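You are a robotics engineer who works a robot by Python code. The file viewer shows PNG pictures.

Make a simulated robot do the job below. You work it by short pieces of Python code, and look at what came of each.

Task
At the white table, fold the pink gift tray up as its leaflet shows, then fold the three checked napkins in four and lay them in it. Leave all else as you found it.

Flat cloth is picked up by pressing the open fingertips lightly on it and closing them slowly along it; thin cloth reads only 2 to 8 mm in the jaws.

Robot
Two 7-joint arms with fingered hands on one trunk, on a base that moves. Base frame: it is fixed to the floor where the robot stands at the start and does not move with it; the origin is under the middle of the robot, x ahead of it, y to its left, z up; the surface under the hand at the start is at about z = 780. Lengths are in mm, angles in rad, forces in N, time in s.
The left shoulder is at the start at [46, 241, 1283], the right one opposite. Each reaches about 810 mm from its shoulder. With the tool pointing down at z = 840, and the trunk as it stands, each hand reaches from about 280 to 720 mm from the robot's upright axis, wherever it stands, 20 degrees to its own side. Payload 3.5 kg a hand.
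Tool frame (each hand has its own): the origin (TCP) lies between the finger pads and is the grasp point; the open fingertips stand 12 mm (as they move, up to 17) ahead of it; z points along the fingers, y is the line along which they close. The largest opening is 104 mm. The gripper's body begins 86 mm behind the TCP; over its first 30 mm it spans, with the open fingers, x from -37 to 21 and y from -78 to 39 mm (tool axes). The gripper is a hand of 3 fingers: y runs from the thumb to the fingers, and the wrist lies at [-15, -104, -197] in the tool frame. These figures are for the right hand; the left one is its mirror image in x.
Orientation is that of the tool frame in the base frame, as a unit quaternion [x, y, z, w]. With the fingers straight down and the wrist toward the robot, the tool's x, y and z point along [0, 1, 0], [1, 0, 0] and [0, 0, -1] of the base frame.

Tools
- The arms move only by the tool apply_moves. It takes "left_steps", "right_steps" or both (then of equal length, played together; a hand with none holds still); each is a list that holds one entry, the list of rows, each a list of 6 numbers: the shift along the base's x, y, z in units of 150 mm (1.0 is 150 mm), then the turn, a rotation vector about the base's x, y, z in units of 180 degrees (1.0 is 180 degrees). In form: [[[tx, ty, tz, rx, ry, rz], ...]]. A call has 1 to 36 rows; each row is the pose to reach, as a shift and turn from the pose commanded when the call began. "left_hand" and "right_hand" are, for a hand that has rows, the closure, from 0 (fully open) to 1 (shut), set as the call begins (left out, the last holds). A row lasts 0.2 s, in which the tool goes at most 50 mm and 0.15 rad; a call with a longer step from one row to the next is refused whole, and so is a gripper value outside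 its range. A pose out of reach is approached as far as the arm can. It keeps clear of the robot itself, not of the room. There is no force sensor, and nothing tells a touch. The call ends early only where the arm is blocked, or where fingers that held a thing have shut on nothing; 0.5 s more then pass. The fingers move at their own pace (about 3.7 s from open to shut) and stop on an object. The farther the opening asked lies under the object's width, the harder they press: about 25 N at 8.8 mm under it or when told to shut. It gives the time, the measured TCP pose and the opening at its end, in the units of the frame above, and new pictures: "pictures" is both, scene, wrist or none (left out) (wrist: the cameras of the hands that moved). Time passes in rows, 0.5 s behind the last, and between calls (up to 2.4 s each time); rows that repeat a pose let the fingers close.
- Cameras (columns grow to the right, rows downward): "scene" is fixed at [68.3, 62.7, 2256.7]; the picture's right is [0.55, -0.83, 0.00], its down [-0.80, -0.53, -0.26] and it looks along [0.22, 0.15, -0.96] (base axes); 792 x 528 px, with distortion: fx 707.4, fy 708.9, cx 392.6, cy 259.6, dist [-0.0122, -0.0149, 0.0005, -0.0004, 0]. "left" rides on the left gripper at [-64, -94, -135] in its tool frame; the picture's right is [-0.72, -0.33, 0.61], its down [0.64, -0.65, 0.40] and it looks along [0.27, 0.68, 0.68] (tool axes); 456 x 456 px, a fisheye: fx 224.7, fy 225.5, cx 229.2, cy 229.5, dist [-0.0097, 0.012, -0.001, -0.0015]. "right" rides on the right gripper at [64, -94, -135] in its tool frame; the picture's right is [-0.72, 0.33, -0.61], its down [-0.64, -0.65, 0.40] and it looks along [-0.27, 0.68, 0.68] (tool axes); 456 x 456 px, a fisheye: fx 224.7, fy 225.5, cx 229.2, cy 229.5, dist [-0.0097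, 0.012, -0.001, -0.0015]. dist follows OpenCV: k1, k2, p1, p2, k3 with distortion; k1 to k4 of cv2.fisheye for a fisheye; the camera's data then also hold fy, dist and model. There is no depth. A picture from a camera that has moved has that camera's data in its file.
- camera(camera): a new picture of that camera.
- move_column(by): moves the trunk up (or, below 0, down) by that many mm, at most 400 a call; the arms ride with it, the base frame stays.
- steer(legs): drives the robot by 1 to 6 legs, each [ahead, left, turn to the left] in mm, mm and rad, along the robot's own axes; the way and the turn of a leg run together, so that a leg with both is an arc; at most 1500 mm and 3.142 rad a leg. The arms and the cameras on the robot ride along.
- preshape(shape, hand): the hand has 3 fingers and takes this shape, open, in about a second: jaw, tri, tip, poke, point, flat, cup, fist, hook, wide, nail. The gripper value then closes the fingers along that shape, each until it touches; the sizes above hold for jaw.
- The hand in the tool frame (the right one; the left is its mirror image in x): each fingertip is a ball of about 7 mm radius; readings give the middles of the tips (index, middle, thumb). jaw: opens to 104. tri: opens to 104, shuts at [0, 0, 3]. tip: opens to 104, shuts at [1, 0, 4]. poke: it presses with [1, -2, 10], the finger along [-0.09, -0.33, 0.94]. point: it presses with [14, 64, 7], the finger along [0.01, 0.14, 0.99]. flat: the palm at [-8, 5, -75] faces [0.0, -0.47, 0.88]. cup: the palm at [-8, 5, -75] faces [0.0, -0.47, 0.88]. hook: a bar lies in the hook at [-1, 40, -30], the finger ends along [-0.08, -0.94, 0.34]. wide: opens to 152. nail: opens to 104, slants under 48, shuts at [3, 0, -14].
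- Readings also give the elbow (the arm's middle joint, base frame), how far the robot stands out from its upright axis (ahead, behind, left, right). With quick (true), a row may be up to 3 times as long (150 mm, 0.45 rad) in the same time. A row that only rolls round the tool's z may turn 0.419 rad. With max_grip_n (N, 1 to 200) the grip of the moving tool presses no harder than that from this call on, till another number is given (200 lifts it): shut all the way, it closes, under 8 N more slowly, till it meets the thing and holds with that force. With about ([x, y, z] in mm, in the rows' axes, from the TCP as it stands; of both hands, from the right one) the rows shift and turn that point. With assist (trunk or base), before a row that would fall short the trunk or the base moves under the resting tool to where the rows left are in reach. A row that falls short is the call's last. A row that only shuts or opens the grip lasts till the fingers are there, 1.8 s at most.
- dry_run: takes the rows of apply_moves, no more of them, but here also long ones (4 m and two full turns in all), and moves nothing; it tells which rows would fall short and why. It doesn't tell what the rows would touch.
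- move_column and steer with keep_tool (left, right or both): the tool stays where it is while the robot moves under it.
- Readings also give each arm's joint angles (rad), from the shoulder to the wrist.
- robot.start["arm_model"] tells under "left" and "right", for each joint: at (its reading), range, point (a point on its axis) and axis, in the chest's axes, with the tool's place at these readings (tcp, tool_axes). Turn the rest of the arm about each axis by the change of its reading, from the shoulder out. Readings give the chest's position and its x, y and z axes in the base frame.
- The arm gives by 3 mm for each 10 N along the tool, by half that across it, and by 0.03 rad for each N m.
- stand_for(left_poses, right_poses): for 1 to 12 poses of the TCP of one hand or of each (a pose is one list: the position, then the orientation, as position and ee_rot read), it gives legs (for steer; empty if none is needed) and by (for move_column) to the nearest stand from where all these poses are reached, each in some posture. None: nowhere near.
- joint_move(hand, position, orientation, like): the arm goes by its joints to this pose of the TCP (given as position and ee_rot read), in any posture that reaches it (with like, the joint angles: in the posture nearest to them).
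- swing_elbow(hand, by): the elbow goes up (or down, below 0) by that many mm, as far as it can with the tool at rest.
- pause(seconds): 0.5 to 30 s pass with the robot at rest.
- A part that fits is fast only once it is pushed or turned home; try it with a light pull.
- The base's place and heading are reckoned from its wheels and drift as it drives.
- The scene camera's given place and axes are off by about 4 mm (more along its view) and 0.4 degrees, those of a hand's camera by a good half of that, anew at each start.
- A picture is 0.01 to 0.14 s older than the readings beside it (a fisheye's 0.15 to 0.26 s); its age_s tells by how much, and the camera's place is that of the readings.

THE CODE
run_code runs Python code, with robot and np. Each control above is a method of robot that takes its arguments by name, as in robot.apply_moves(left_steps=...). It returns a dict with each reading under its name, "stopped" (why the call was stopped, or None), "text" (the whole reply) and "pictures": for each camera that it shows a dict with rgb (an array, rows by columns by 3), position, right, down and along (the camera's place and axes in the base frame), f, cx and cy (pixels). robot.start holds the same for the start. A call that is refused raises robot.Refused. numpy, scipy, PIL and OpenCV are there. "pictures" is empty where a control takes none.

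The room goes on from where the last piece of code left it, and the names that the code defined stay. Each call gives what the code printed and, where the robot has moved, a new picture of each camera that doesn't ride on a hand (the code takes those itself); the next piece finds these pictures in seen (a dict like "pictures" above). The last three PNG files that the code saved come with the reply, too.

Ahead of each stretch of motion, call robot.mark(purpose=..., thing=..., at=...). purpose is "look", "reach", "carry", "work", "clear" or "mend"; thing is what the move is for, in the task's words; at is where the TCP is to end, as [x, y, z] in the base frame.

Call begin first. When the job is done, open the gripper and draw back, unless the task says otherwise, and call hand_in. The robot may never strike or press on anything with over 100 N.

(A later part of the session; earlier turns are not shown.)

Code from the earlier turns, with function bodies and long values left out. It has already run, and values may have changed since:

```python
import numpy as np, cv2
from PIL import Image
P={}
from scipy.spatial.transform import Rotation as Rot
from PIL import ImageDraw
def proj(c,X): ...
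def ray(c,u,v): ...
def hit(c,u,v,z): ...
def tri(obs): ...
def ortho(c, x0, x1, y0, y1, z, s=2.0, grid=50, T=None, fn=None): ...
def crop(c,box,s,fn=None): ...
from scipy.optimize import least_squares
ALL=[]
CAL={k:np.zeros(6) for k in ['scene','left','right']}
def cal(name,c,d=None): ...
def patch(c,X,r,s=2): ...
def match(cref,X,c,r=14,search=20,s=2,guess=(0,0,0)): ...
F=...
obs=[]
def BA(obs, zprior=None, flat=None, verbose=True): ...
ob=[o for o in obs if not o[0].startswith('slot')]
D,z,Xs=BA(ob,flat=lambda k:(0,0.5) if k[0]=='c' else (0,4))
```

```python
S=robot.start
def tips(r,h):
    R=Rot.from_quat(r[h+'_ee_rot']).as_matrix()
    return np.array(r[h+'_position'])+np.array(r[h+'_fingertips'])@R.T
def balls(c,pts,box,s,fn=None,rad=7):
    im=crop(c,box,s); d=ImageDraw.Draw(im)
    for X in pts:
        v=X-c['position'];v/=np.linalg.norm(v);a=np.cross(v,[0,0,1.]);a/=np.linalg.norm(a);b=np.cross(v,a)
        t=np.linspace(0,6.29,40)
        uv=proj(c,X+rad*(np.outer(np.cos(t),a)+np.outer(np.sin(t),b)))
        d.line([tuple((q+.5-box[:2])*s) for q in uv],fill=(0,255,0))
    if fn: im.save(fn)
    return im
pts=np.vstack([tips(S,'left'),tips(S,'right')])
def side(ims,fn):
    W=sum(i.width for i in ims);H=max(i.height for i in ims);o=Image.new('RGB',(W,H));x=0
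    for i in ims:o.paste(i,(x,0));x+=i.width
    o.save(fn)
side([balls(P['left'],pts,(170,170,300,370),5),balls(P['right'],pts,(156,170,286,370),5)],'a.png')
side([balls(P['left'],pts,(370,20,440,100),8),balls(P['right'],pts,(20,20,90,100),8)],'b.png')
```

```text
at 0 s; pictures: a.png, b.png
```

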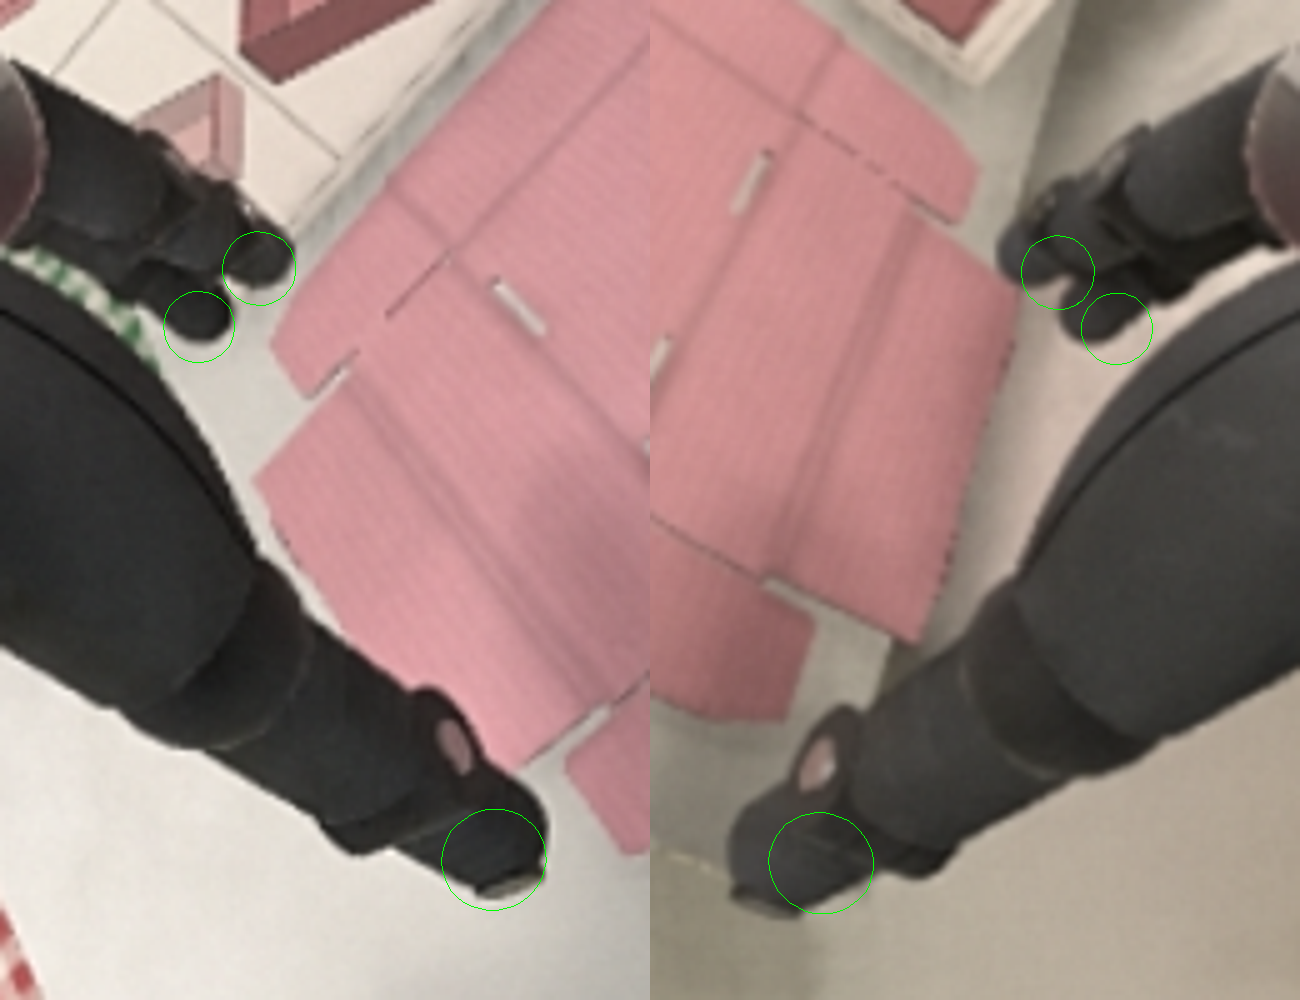

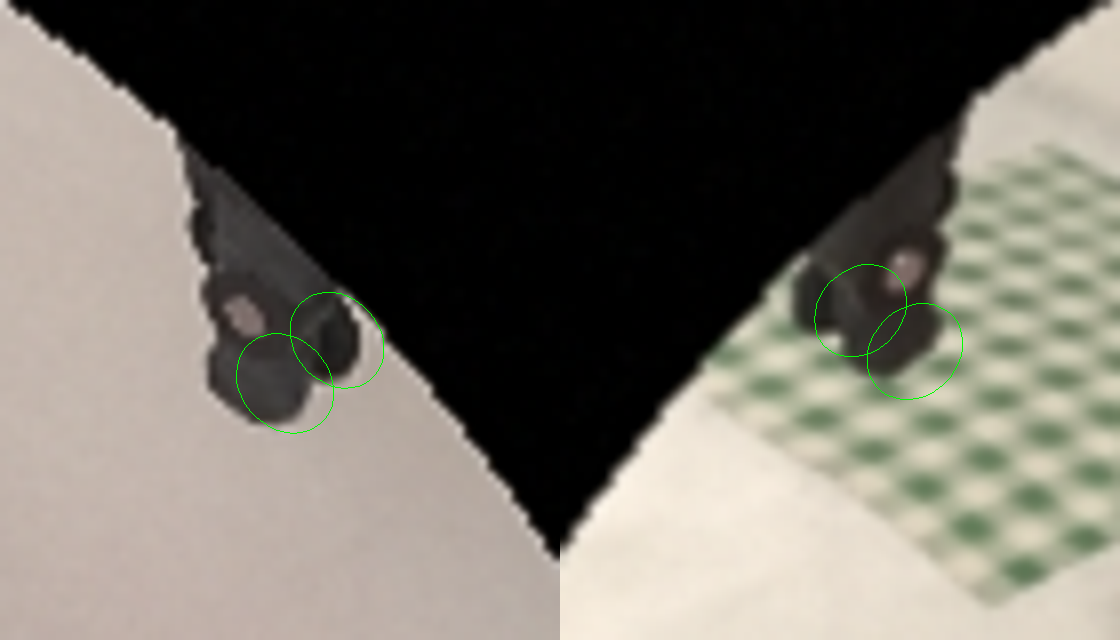

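```python
TL=tips(S,'left');TR=tips(S,'right')
def px(u,v,s,o): return np.array([u/s+o[0]-.5,v/s+o[1]-.5])
KN=[(1,TL[0],px(260,254,5,(170,170)),.6),(1,TL[1],px(202,308,5,(170,170)),.6),(1,TL[2],px(498,838,5,(170,170)),1.5),
(2,TR[0],px(1034-650,253,5,(156,170)),.6),(2,TR[1],px(1094-650,310,5,(156,170)),.6),(2,TR[2],px(780-650,850,5,(156,170)),1.5),
(1,TR[0],px(257,376,8,(370,20)),.9),(1,TR[1],px(312,333,8,(370,20)),.9),(2,TL[0],px(890-560,327,8,(20,20)),.9),(2,TL[1],px(840-560,288,8,(20,20)),.9)]
def BA(obs,zprior=None,flat=None,verbose=True,sig=0.35):
    names=['scene','left','right']
    def unpack(p):
        D={n:p[6*i:6*i+6]*[1,1,1,.001,.001,.001] for i,n in enumerate(names)}
        return D,p[18],p[19:].reshape(-1,3)
    used=sorted(set([i for o in obs for i,_ in o[2]]+[k[0] for k in KN]))
    per={i:([j for j,o in enumerate(obs) for ii,uv in o[2] if ii==i],np.array([uv for o in obs for ii,uv in o[2] if ii==i])) for i in used}
    fl=np.array([flat(o[0]) if flat else (0,1.) for o in obs])
    def res(p):
        D,z,Xs=unpack(p)
        C={i:cal(ALL[i][0],ALL[i][1],D[ALL[i][0]]) for i in used}
        r=[]
        for i in used:
            if len(per[i][0]): r+=list(((proj(C[i],Xs[per[i][0]])-per[i][1])/sig).ravel())
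        r+=list((Xs[:,2]-z-fl[:,0])/fl[:,1])
        for i,X,uv,s in KN: r+=list((proj(C[i],X)-uv)/s)
        r+=list(p[0:6]/[4,4,6,7,7,7])+list(p[6:12]/[2.5,2.5,2.5,4,4,4])+list(p[12:18]/[2.5,2.5,2.5,4,4,4])
        if zprior: r.append((z-zprior[0])/zprior[1])
        return np.array(r)
    p0=np.concatenate([np.concatenate([CAL[n]/[1,1,1,.001,.001,.001] for n in names]),[obs[0][1][2]],np.concatenate([o[1] for o in obs])])
    s=least_squares(res,p0,loss='soft_l1',f_scale=2.,diff_step=None)
    D,z,Xs=unpack(s.x)
    cov=np.linalg.inv(s.jac.T@s.jac)
    if verbose:
        print('z',round(z,2),'+-',np.sqrt(cov[18,18]).round(2),'rms',np.sqrt(np.mean(s.fun**2)).round(2))
        for i,n in enumerate(names): print(n,s.x[6*i:6*i+6].round(1),np.sqrt(np.diag(cov))[6*i:6*i+6].round(1))
    return D,z,{o[0]:X for o,X in zip(obs,Xs)}
D,z,Xs=BA(ob,flat=lambda k:(0,0.5) if k[0]=='c' else (0,4))
for k in Xs: print(k,Xs[k].round(1))
CAL.update(D)
PC={n:cal(n,P[n]) for n in P}
for i,X,uv,s in KN: print((proj(PC[ALL[i][0]],X)-uv).round(1),end=' ')
ctr=(Xs['cNR']+Xs['cFL'])/2; d=Xs['cNL']-Xs['cNR']; ang=np.arctan2(d[1],d[0])-np.pi/2
print(ctr,np.degrees(ang))
def frame(ctr,ang):
    R=Rot.from_euler('z',ang).as_matrix(); c=np.array([ctr[0],ctr[1],0])
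    return lambda W: np.asarray(W,float)@R.T+c
T=frame(ctr,ang)
ortho(PC['right'],-200,200,-280,280,z,s=3,grid=20,T=T,fn='a.png')
ortho(PC['left'],-200,200,-280,280,z,s=3,grid=20,T=T,fn='b.png')
ortho(PC['scene'],-400,500,-400,950,z,s=1.2,grid=100,T=T,fn='c.png')
```

```text
z 780.63 +- 1.94 rms 0.44
scene [ 1.9  1.7  1.9 -3.8  6.2  4.7] [3.9 3.9 5.1 2.6 2.6 2.5]
left [-0.2  3.  -2.8 -1.4  0.7  1. ] [0.7 0.7 0.9 2.8 2.7 1.9]
right [ 3.9  3.1  1.9 -2.8  3.3 -0.5] [0.7 0.7 0.9 2.8 2.8 1.8]
flapLF [585.8 264.3 780.6]
earFL [640.4 229.3 781. ]
earFLb [603.2 219.7 779.7]
earFR [ 697.1 -180.8  780.5]
earFRb [ 658.5 -186.1  779.3]
earNRb [ 455.3 -214.4  782.1]
wallNL [354.8  94.5 780.7]
wallNR [ 385.9 -133.1  781.8]
wallFL [670.2 137.4 781.4]
wallFR [704.6 -88.4 780.6]
cNR [ 447.4 -127.9  780.6]
cNL [414.4 105.8 780.6]
cFL [610.8 134.1 780.6]
gNR [635.5 285.  778.8]
[ 0.  -0.4] [-0.3  0.4] [-1.  -1.6] [-0. -0.] [0. 0.] [ 0.9 -1. ] [ 1.2 -0.2] [ 0.8 -0.1] [-0.2  0.4] [-0.5  0.4] [529.1085135    3.14527766 780.62762766] 8.041801932277247
at 0 s; pictures: a.png, b.png, c.png
```

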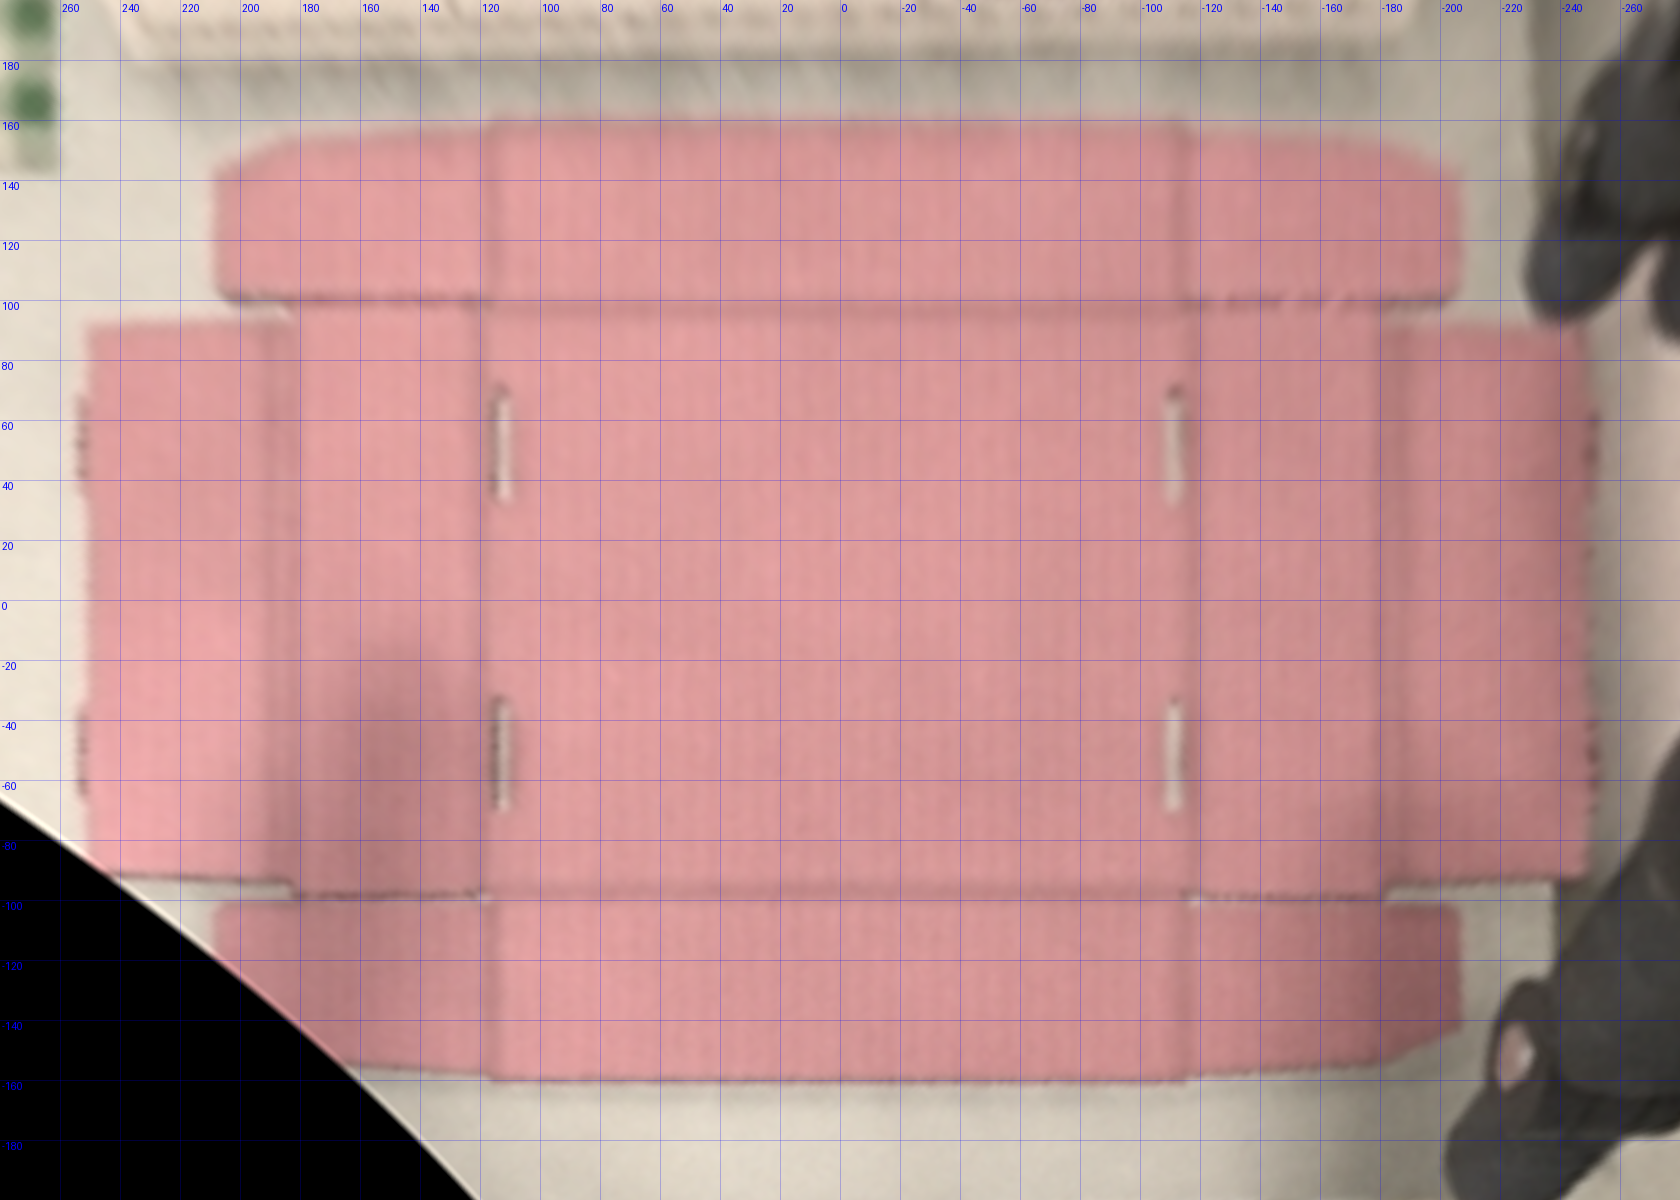

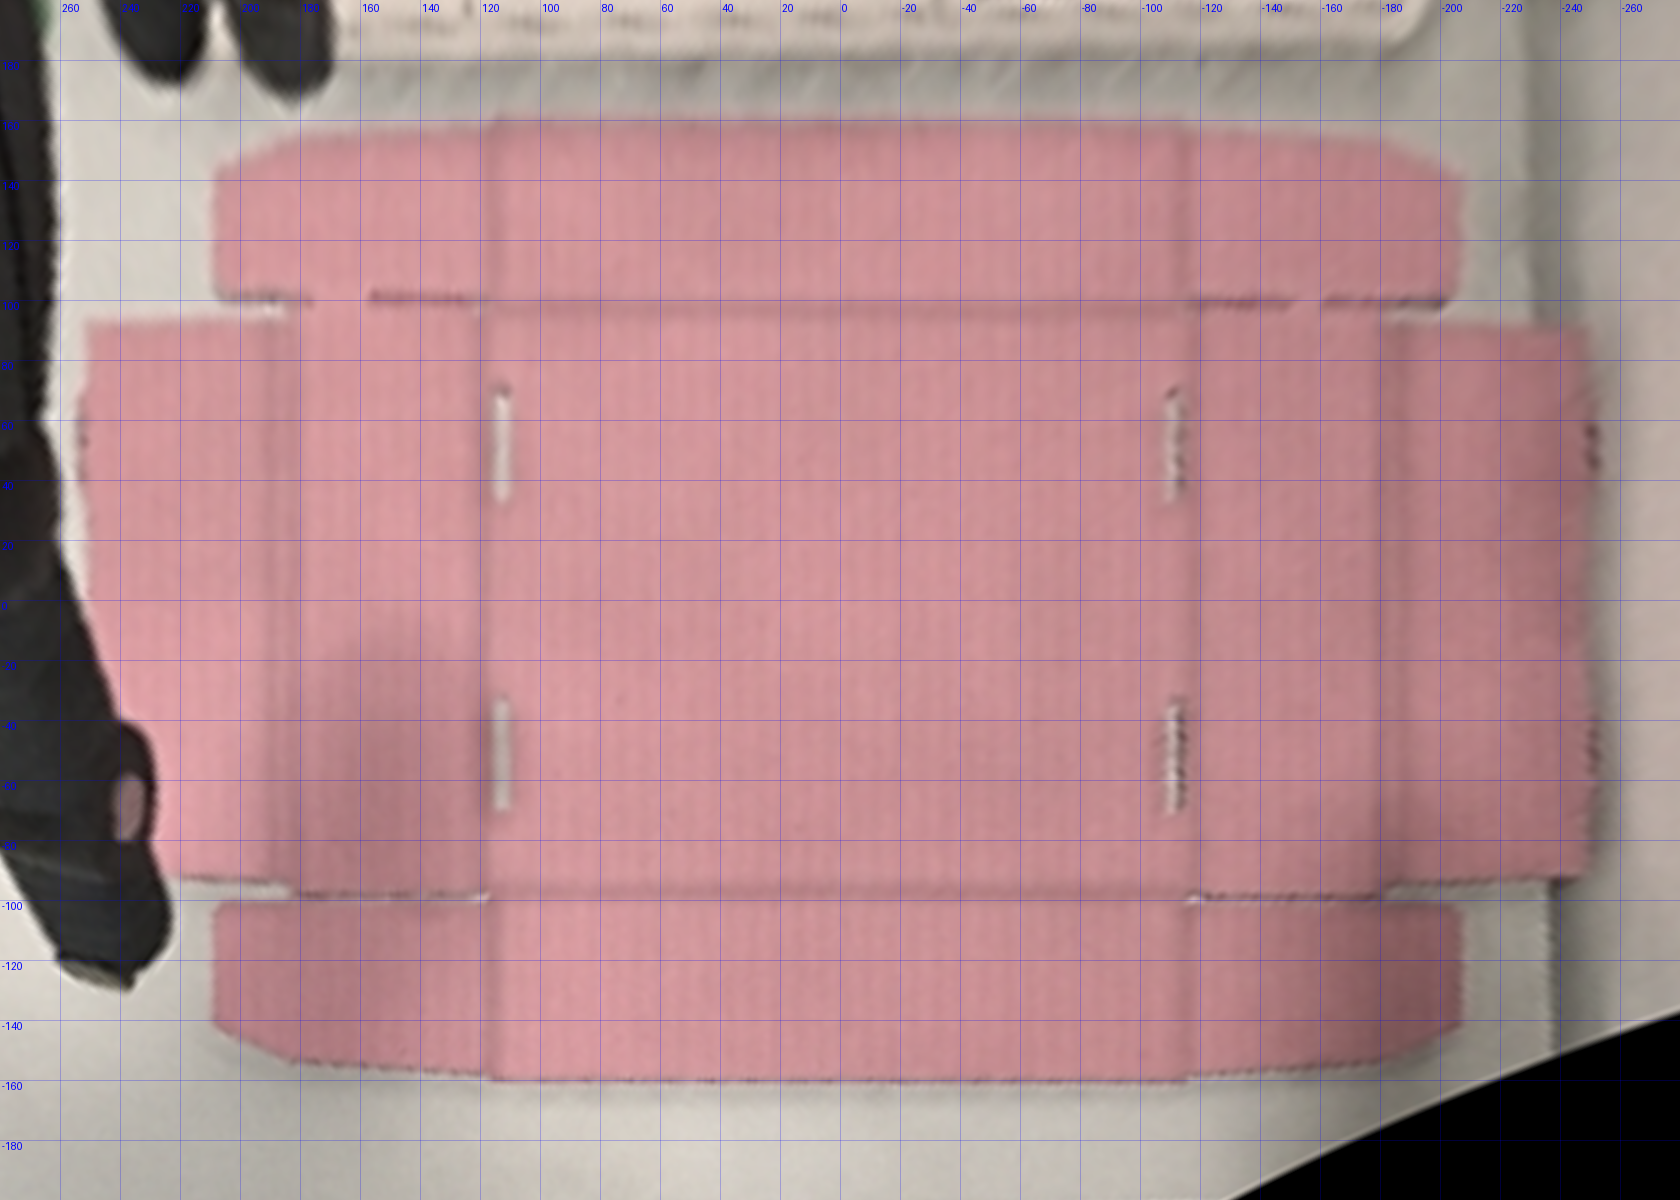

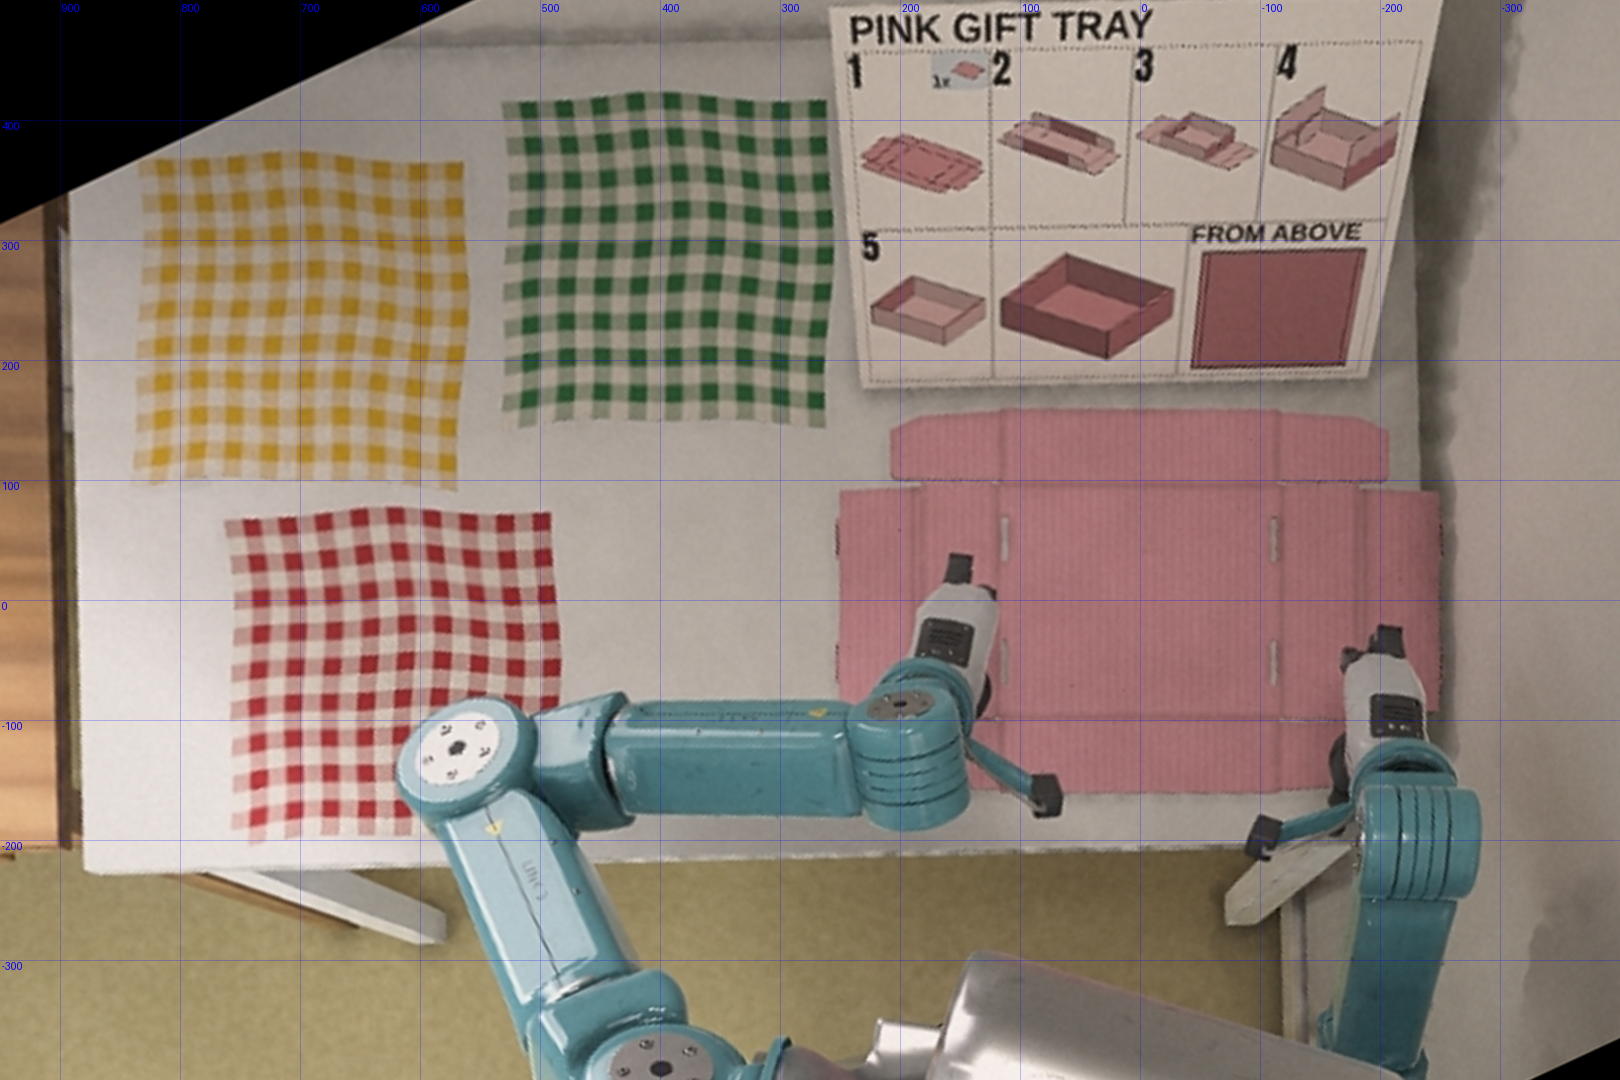

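```python
Rl=Rot.from_euler('z',ang).as_matrix(); c0=np.array([ctr[0],ctr[1],0])
loc=lambda X:(np.asarray(X)-c0)@Rl
k=456/1000
for nm,o in {'leafTR':[(PC['scene'],440+1378/5-.5,30+507/5-.5),(PC['left'],508*k,85*k),(PC['right'],652*k,222*k)],
 'leafTL':[(PC['scene'],440+338/5-.5,30+97/5-.5),(PC['left'],260*k,353*k),(PC['right'],366*k,4*k)],
 'leafBR':[(PC['scene'],440+1013/5-.5,30+1054/5-.5),(PC['left'],704*k,250*k),(PC['right'],484*k,410*k)],
 'leafBL':[(PC['scene'],440+123/5-.5,30+690/5-.5),(PC['right'],199*k,209*k)]}.items():
    X,e=tri(o);print(nm,loc(X).round(0),e)
# wall base line
for n,u,v in [('scene',517,470),('scene',528,440),('right',185*k,950*k),('right',245*k,765*k),('left',945*k,600*k)]:
    print(n,loc(hit(PC[n],u,v,0)).round(0))
# room corner (vertical line)
for n,u,v in [('scene',790,52),('scene',735,107),('right',860*k,90*k),('right',690*k,205*k),('left',405*k,0),('left',480*k,70*k)]:
    d=ray(PC[n],u,v)@Rl; p=loc(PC[n]['position']); print(n,p.round(0),(d[1]/d[0]).round(4),[round(p[1]+(x-p[0])*d[1]/d[0]) for x in (480,500,520)])
print('robot',loc([0,0,0]))
crop(P['scene'],(300,330,620,528),4.5,'a.png')
crop(P['right'],(0,280,200,456),6,'b.png')
```

```text
leafTR [ 336. -186. 1043.] [array([ 0.2, -0.2]), array([ 0.1, -0.7]), array([-0.8, -0. ])]
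leafTL [ 326.  235. 1043.] [array([-0.1, -0.1]), array([ 0.1, -0.2]), array([-0.2,  0. ])]
leafBR [ 183. -188.  786.] [array([-0.2,  0.6]), array([-1. ,  0.2]), array([0.6, 0.5])]
leafBL [175. 230. 785.] [array([ 0.2, -0.1]), array([-0.2,  0. ])]
scene [-333. -257.    0.]
scene [-236. -254.    0.]
right [-707. -261.    0.]
right [-241. -252.    0.]
left [-217. -253.    0.]
scene [-448.  121. 2254.] -0.3846 [-236, -243, -251]
scene [-448.  121. 2254.] -0.3845 [-236, -243, -251]
right [-251.  -56. 1137.] -0.2619 [-247, -252, -258]
right [-251.  -56. 1137.] -0.2459 [-235, -240, -245]
left [-228.   93. 1139.] -0.4604 [-232, -242, -251]
left [-228.   93. 1139.] -0.4679 [-238, -247, -256]
robot [-524.34541203   70.90557601    0.        ]
at 0 s; pictures: a.png, b.png
```

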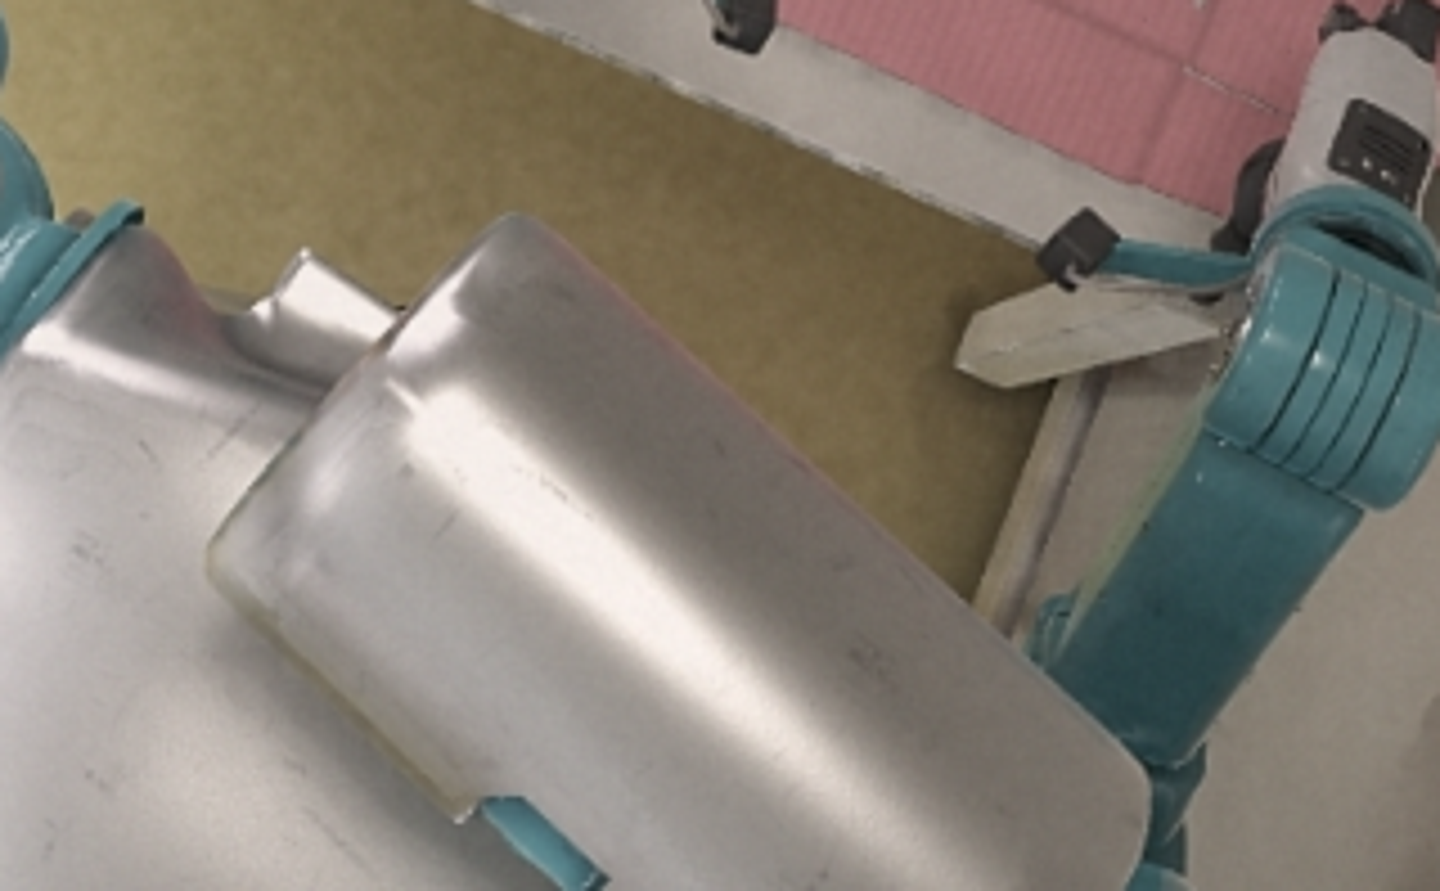

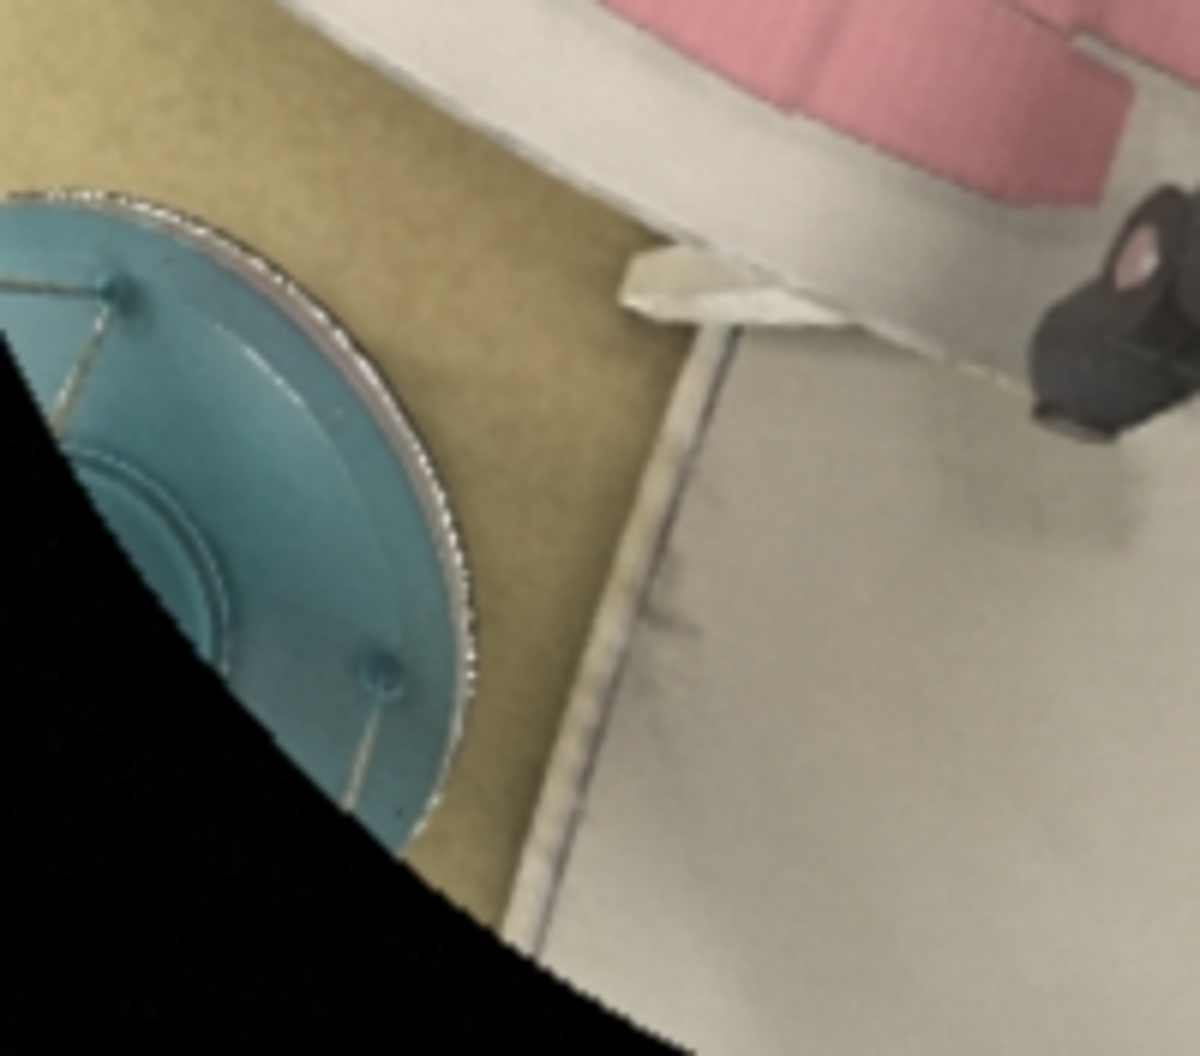

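```python
AM=S['arm_model']
N0=np.array([[0,1,0],[1,0,0],[0,0,-1.]]).T
def OR(yaw=0,pitch=0,roll=0):
    # in working frame L; pitch>0: fingers point ahead (towards tool +y); roll about the horizontal 'ahead' axis
    return Rot.from_euler('z',yaw,degrees=True).as_matrix()@Rot.from_euler('x',roll,degrees=True).as_matrix()@Rot.from_euler('y',-pitch,degrees=True).as_matrix()@N0
def toB(p,R=None):
    p=np.asarray(p,float)@Rl.T+c0
    return p if R is None else (p,Rl@R)
def FK(h,q):
    m=AM[h];R=np.eye(3);t=np.zeros(3);pts=[];axs=[]
    for i in range(7):
        a=np.array(m['axis'][i]);a/=np.linalg.norm(a);p=np.array(m['point'][i])
        pts.append(R@p+t);axs.append(R@a)
        Ri=Rot.from_rotvec(a*(q[i]-m['at'][i])).as_matrix()
        t=R@(p-Ri@p)+t;R=R@Ri
    return R@np.array(m['tcp'])+t,R@np.array(m['tool_axes']).T,np.array(pts),np.array(axs)
def IK(h,p,R,q0,it=60,qpref=None):
    q=np.array(q0,float);lo,hi=np.array(AM[h]['range']).T
    for k in range(it):
        P_,R_,pts,axs=FK(h,q)
        e=np.r_[(p-P_)/300,Rot.from_matrix(R@R_.T).as_rotvec()]
        if np.linalg.norm(e)<1e-4:break
        J=np.vstack([np.cross(axs,P_-pts).T/300,axs.T])
        dq=J.T@np.linalg.solve(J@J.T+1e-4*np.eye(6),e)
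        q=np.clip(q+dq*min(1,.3/np.abs(dq).max()),lo,hi)
    return q,np.linalg.norm(e)
print(np.round(FK('right',AM['right']['at'])[1],2))
def quat(R): return list(Rot.from_matrix(R).as_quat())
def pose7(p,R):
    p,R=toB(p,R);return [float(v) for v in list(p)+quat(R)]
r=robot.stand_for(left_poses=[pose7([100,290,778],OR()),pose7([-190,290,778],OR()),pose7([-45,470,778],OR(-90)),pose7([-45,280,790],OR(-90))],
  right_poses=[pose7([0,0,790],OR(90)),pose7([-45,-20,778],OR(90)),pose7([-45,200,790],OR(90)),pose7([-45,160,850],OR(90))])
print(r)
r=robot.dry_run(right_steps=[[[1,1,-1.3,0,0,0.5]]])
print(r)
```

```text
[[-0.    1.    0.07]
 [ 1.    0.    0.  ]
 [ 0.    0.07 -1.  ]]
{'stopped': None, 'text': 'legs: [[150.0, 75.0, 0.0]]\nby: 0.0', 'legs': [[150.0, 75.0, 0.0]], 'by': 0.0, 'pictures': {}}
{'stopped': None, 'text': 'right hand would fall short: row 1 (row 1: the arm is stretched; short by 5.0 mm and 0.017 rad; the last pose is in reach with the trunk moved by -100.0 mm; with assist the robot looks for a place from which the rows are in reach)\nright fingertips at the last pose, as now bent (base frame): [[526.0, 61.0, 804.0], [543.0, 62.0, 803.0], [532.0, -56.0, 805.0]]', 'right hand would fall short': 'row 1 (row 1: the arm is stretched; short by 5.0 mm and 0.017 rad; the last pose is in reach with the trunk moved by -100.0 mm; with assist the robot looks for a place from which the rows are in reach)', 'right fingertips at the last pose, as now bent (base frame)': [[526.0, 61.0, 804.0], [543.0, 62.0, 803.0], [532.0, -56.0, 805.0]], 'pictures': {}}
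at 0 s; pictures: scene
```

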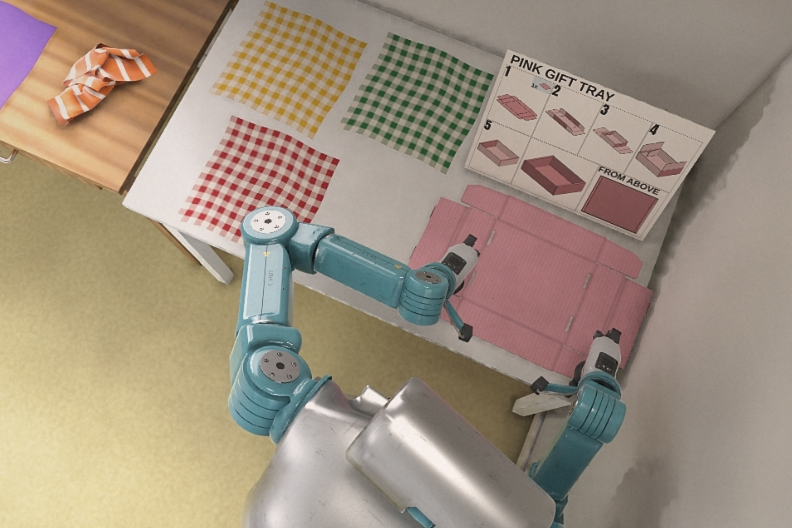

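```python
rng=np.random.default_rng(0)
def chestL(X,Y,hd,dz,pitch=4.2):
    Rz=Rot.from_euler('z',hd,degrees=True).as_matrix()
    return np.array([X,Y,0])+Rz@np.array([26.4,0,1284+dz]),Rz@Rot.from_euler('y',pitch,degrees=True).as_matrix()
def sols(h,p,R,ch,n=25):
    cp,cR=ch;lo,hi=np.array(AM[h]['range']).T;out=[]
    for i in range(n):
        q0=np.clip(np.array([0.6,0.4,-0.6,1.5,0,-0.8,0.6])+rng.normal(size=7)*[.5,.5,.8,.4,1,.5,1],lo,hi)
        q,e=IK(h,cR.T@(np.array(p)-cp),cR.T@R,q0)
        if e<2e-4: out.append((np.minimum(q-lo,hi-q).min(),q,cp+cR@FK(h,q)[2][3]))
    return sorted(out,key=lambda o:-o[0])
keys=[('right',[0,0,790],OR(90)),('right',[-45,-20,778],OR(90)),('right',[-45,200,790],OR(90)),('right',[-45,160,850],OR(90)),('right',[-170,60,820],OR(0)),
('left',[100,290,778],OR()),('left',[-190,290,778],OR()),('left',[-45,470,778],OR(-90)),('left',[-45,280,790],OR(-90))]
for st in [(-480,250,0,-100),(-500,260,0,-150)]:
    print(st)
    for h,p,R in keys:
        o=sols(h,p,R,chestL(*st),12)
        print(h,p,len(o),'' if not o else (round(o[0][0],2),o[0][1].round(2),o[0][2].round(0),np.min([x[2] for x in o],0).round(0)))
```

```text
(-480, 250, 0, -100)
right [0, 0, 790] 12 (np.float64(0.94), array([ 1.13,  0.83, -1.4 ,  1.26, -1.17,  1.07,  1.74]), array([-235., -193., 1076.]), array([-263., -194.,  945.]))
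right [-45, -20, 778] 10 (np.float64(0.95), array([ 1.  ,  0.96, -1.31,  1.45,  1.91, -1.03, -1.38]), array([-274., -223., 1071.]), array([-308., -224.,  936.]))
right [-45, 200, 790] 6 (np.float64(0.91), array([ 0.97,  0.51, -1.24,  1.54,  1.42, -1.02, -0.76]), array([-212., -115., 1017.]), array([-303., -121.,  915.]))
right [-45, 160, 850] 10 (np.float64(0.82), array([ 1.03,  0.65, -1.17,  1.69,  1.51, -1.12, -0.73]), array([-218., -152., 1044.]), array([-267., -155.,  934.]))
right [-170, 60, 820] 0 
left [100, 290, 778] 12 (np.float64(0.6), array([ 1.22,  0.2 , -1.62,  1.2 ,  0.58, -1.05,  1.31]), array([-160.,  523., 1058.]), array([-276.,  371.,  946.]))
left [-190, 290, 778] 11 (np.float64(0.3), array([ 0.03,  0.21, -0.99,  2.22, -0.46, -1.63,  0.89]), array([-431.,  531.,  882.]), array([-567.,  359.,  882.]))
left [-45, 470, 778] 10 (np.float64(1.0), array([ 1.05,  0.9 , -1.39,  1.51,  1.85, -0.95, -1.23]), array([-257.,  709., 1069.]), array([-304.,  622.,  943.]))
left [-45, 280, 790] 11 (np.float64(0.89), array([ 1.15,  0.49, -1.5 ,  1.52,  1.55, -0.85, -0.71]), array([-187.,  607., 1051.]), array([-296.,  436.,  918.]))
(-500, 260, 0, -150)
right [0, 0, 790] 10 (np.float64(0.84), array([ 1.26,  0.83, -1.42,  1.24,  2.02, -1.16, -1.38]), array([-245., -185., 1052.]), array([-261., -185.,  918.]))
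right [-45, -20, 778] 11 (np.float64(0.87), array([ 1.1 ,  0.98, -1.29,  1.44, -1.2 ,  1.14,  1.8 ]), array([-286., -216., 1041.]), array([-304., -218.,  907.]))
right [-45, 200, 790] 10 (np.float64(0.96), array([ 1.25,  0.57, -1.47,  1.55,  1.66, -0.93, -0.75]), array([-204., -119., 1031.]), array([-294., -119.,  884.]))
right [-45, 160, 850] 8 (np.float64(0.84), array([ 1.19,  0.67, -1.2 ,  1.66,  1.64, -1.17, -0.73]), array([-222., -147., 1030.]), array([-262., -153.,  899.]))
right [-170, 60, 820] 0 
left [100, 290, 778] 12 (np.float64(0.56), array([ 1.19,  0.16, -1.36,  1.18,  0.54, -1.18,  1.12]), array([-180.,  521., 1005.]), array([-269.,  380.,  920.]))
left [-190, 290, 778] 9 (np.float64(0.24), array([-0.01,  0.  , -0.85,  2.27, -0.53, -1.72,  0.62]), array([-459.,  479.,  830.]), array([-549.,  367.,  830.]))
left [-45, 470, 778] 10 (np.float64(0.92), array([ 1.08,  0.87, -1.26,  1.53,  1.8 , -1.09, -1.13]), array([-267.,  714., 1025.]), array([-296.,  604.,  895.]))
left [-45, 280, 790] 10 (np.float64(0.81), array([ 1.02,  0.41, -1.13,  1.51,  1.39, -1.15, -0.69]), array([-213.,  596.,  975.]), array([-296.,  385.,  891.]))
at 0 s; pictures: none, as the robot has not moved
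```

```python
LOG=[]
def show(r):
    LOG.append(r)
    for h in ['left','right']:
        p=loc(r[h+'_position']);R=Rl.T@Rot.from_quat(r[h+'_ee_rot']).as_matrix()
        e=(Rot.from_matrix(R@N0.T).as_euler('ZXY',degrees=True)*[1,1,-1])[[0,2,1]]
        s='%s p %s ypr %s gap %.1f %s elbow %s q %s'%(h[0].upper(),p.round(1),e.round(1),r[h+'_finger_gap'],r[h+'_shape'],loc(r[h+'_elbow']).round(0),np.round(r[h+'_joint angles'],2))
        if h in CMD: s+='\n    off %s tips %s'%((p-CMD[h][0]).round(1),loc(tips(r,h)).round(1).tolist())
        print(s)
    print('t',r['clock'],'stopped',r['stopped'],'chest',loc(r['chest position']).round(0),'pitch',np.degrees(np.arcsin(-r['chest axes'][0][2])).round(1),'base',r['robot x, y, heading'])
CMD={}
def meas(r,h): return loc(r[h+'_position']),Rl.T@Rot.from_quat(r[h+'_ee_rot']).as_matrix()
robot.mark(purpose='reach',thing='pink gift tray',at=[float(v) for v in toB([-138,153,852])])
r=robot.steer(legs=[[-12,229,0.140]]);show(r)
for c in ['left','right']: ALL.append((c,robot.camera(camera=c)['pictures'][c]))
r=robot.move_column(by=-140);show(r);print(r['text'])
for c in ['left','right']: ALL.append((c,robot.camera(camera=c)['pictures'][c]))
side([Image.fromarray(ALL[i][1]['rgb']).resize((800,800),Image.BICUBIC) for i in (-2,-1)],'a.png')
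```

```text
L p [-131.9  439.  1002.2] ypr [ 0.5 -0.   0. ] gap 103.7 jaw elbow [-282.  718. 1123.] q [ 0.91  0.68 -1.16  2.38  0.45 -1.79  1.32]
R p [-136.6  164.3 1002. ] ypr [ 0.6 -0.   0. ] gap 103.6 jaw elbow [-409.   79.  987.] q [ 0.19 -0.   -0.34  2.42 -0.18 -1.92  0.23]
t 2.7 stopped None chest [-494.  308. 1284.] pitch 4.2 base [-28.5, 232.5, 0.151]
L p [-132.2  439.4  863.2] ypr [ 0.5 -0.2  0. ] gap 103.7 jaw elbow [-307.  668.  895.] q [ 0.6   0.47 -0.81  2.51  0.16 -2.    0.97]
R p [-133.7  165.   850.7] ypr [ 0.6 -1.9  0.1] gap 103.6 jaw elbow [-408.   98.  840.] q [ 0.18 -0.07 -0.34  2.51 -0.26 -1.92  0.15]
t 4.9 stopped None chest [-455.  309. 1144.] pitch 10.5 base [-31.0, 233.0, 0.146]
clock: 4.9
left_position: [336.7, 419.7, 863.2]
left_ee_rot: [0.653, 0.758, -0.001, -0.001]
left_finger_gap: 103.7
left_shape: jaw
left_fingertips: [[-6.1, 58.0, 2.5], [11.6, 59.1, 4.1], [-0.2, -59.4, 1.7]]
left_joint angles: [0.604, 0.469, -0.808, 2.508, 0.161, -2.005, 0.967]
left_elbow: [132.0, 622.0, 895.0]
right_position: [373.6, 147.8, 850.7]
right_ee_rot: [0.652, 0.758, -0.012, -0.011]
right_finger_gap: 103.6
right_shape: jaw
right_fingertips: [[5.7, 58.1, 3.0], [-11.3, 58.8, 4.0], [0.2, -59.2, 2.3]]
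right_joint angles: [0.175, -0.068, -0.344, 2.513, -0.265, -1.923, 0.154]
right_elbow: [111.0, 43.0, 840.0]
trunk travel left (down, up): [-239.0, 516.0]
robot x, y, heading: [-31.0, 233.0, 0.146]
stands out: [460.0, 240.0, 430.0, 300.0]
chest position: [35.4, 245.1, 1144.5]
chest axes: [[0.9725, 0.1457, -0.1817], [-0.1482, 0.989, 0.0], [0.1797, 0.027, 0.9833]]
at 5 s; pictures: scene, a.png
```

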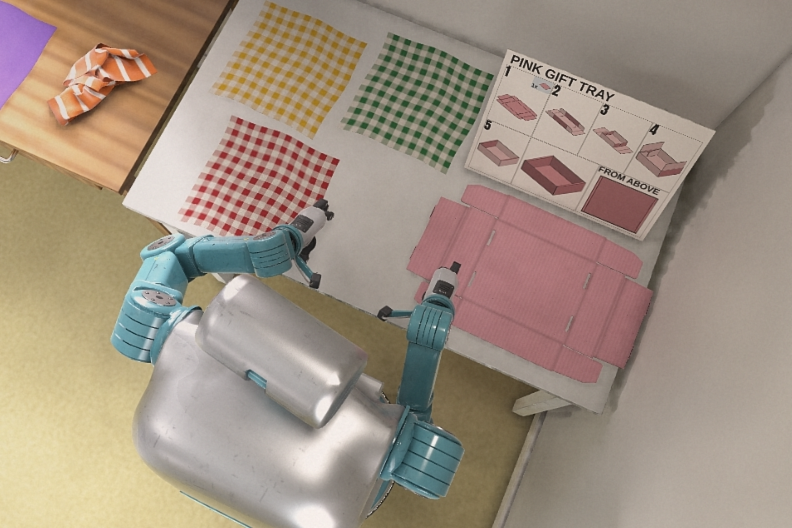

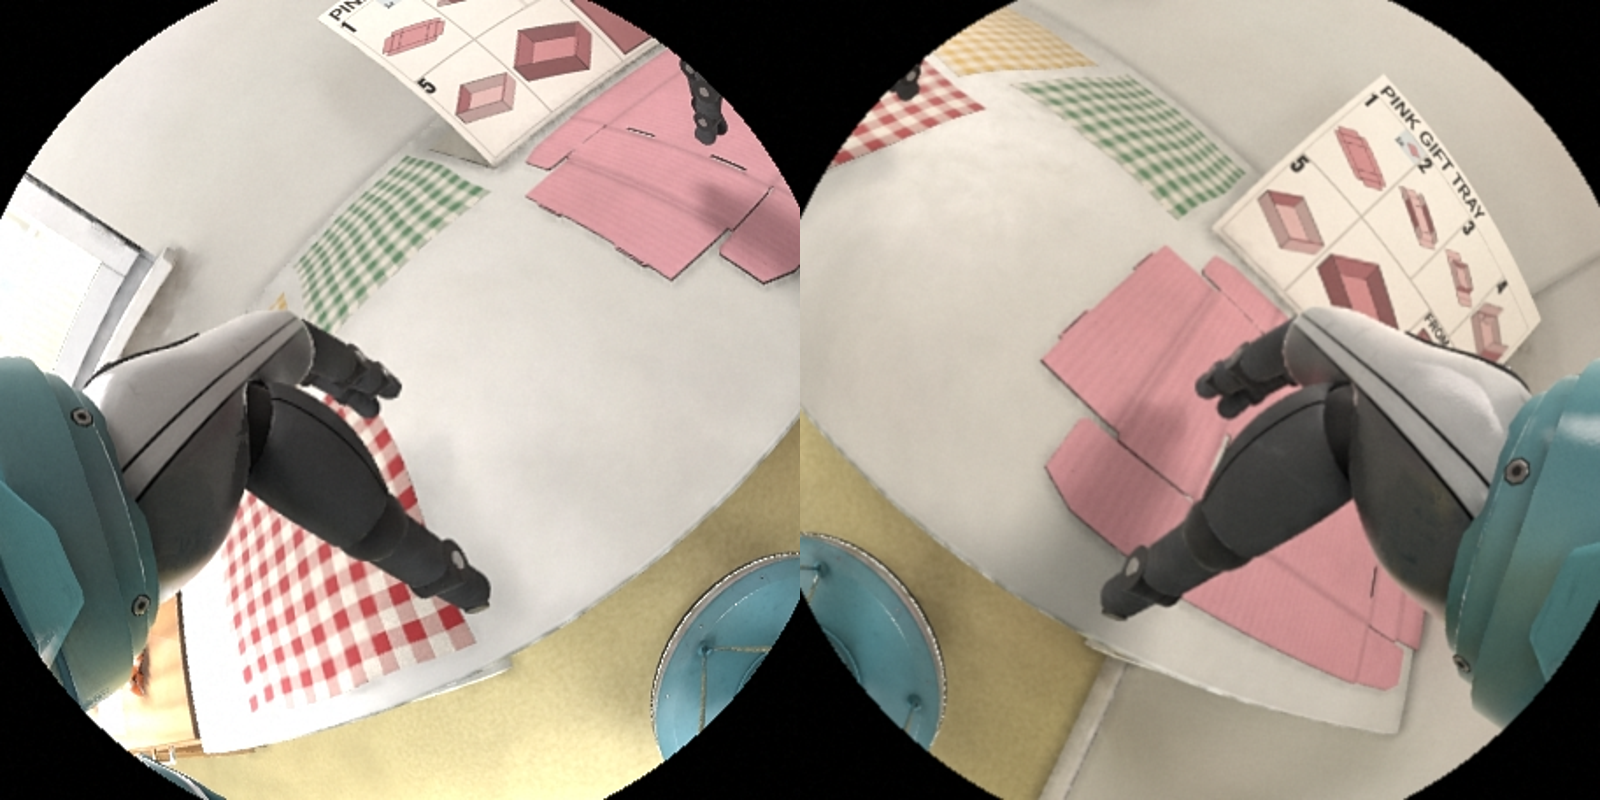

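```python
side([ortho(cal(*ALL[i]),-220,200,-100,320,780.6,s=2,grid=20,T=T) for i in (3,4)],'a.png')
side([ortho(cal(*ALL[i]),-220,200,-100,320,780.6,s=2,grid=20,T=T) for i in (5,6)],'b.png')
ortho(cal(*ALL[6]),-180,120,100,300,780.6,s=4,grid=20,T=T,fn='c.png')
```

```text
at 5 s; pictures: a.png, b.png, c.png
```

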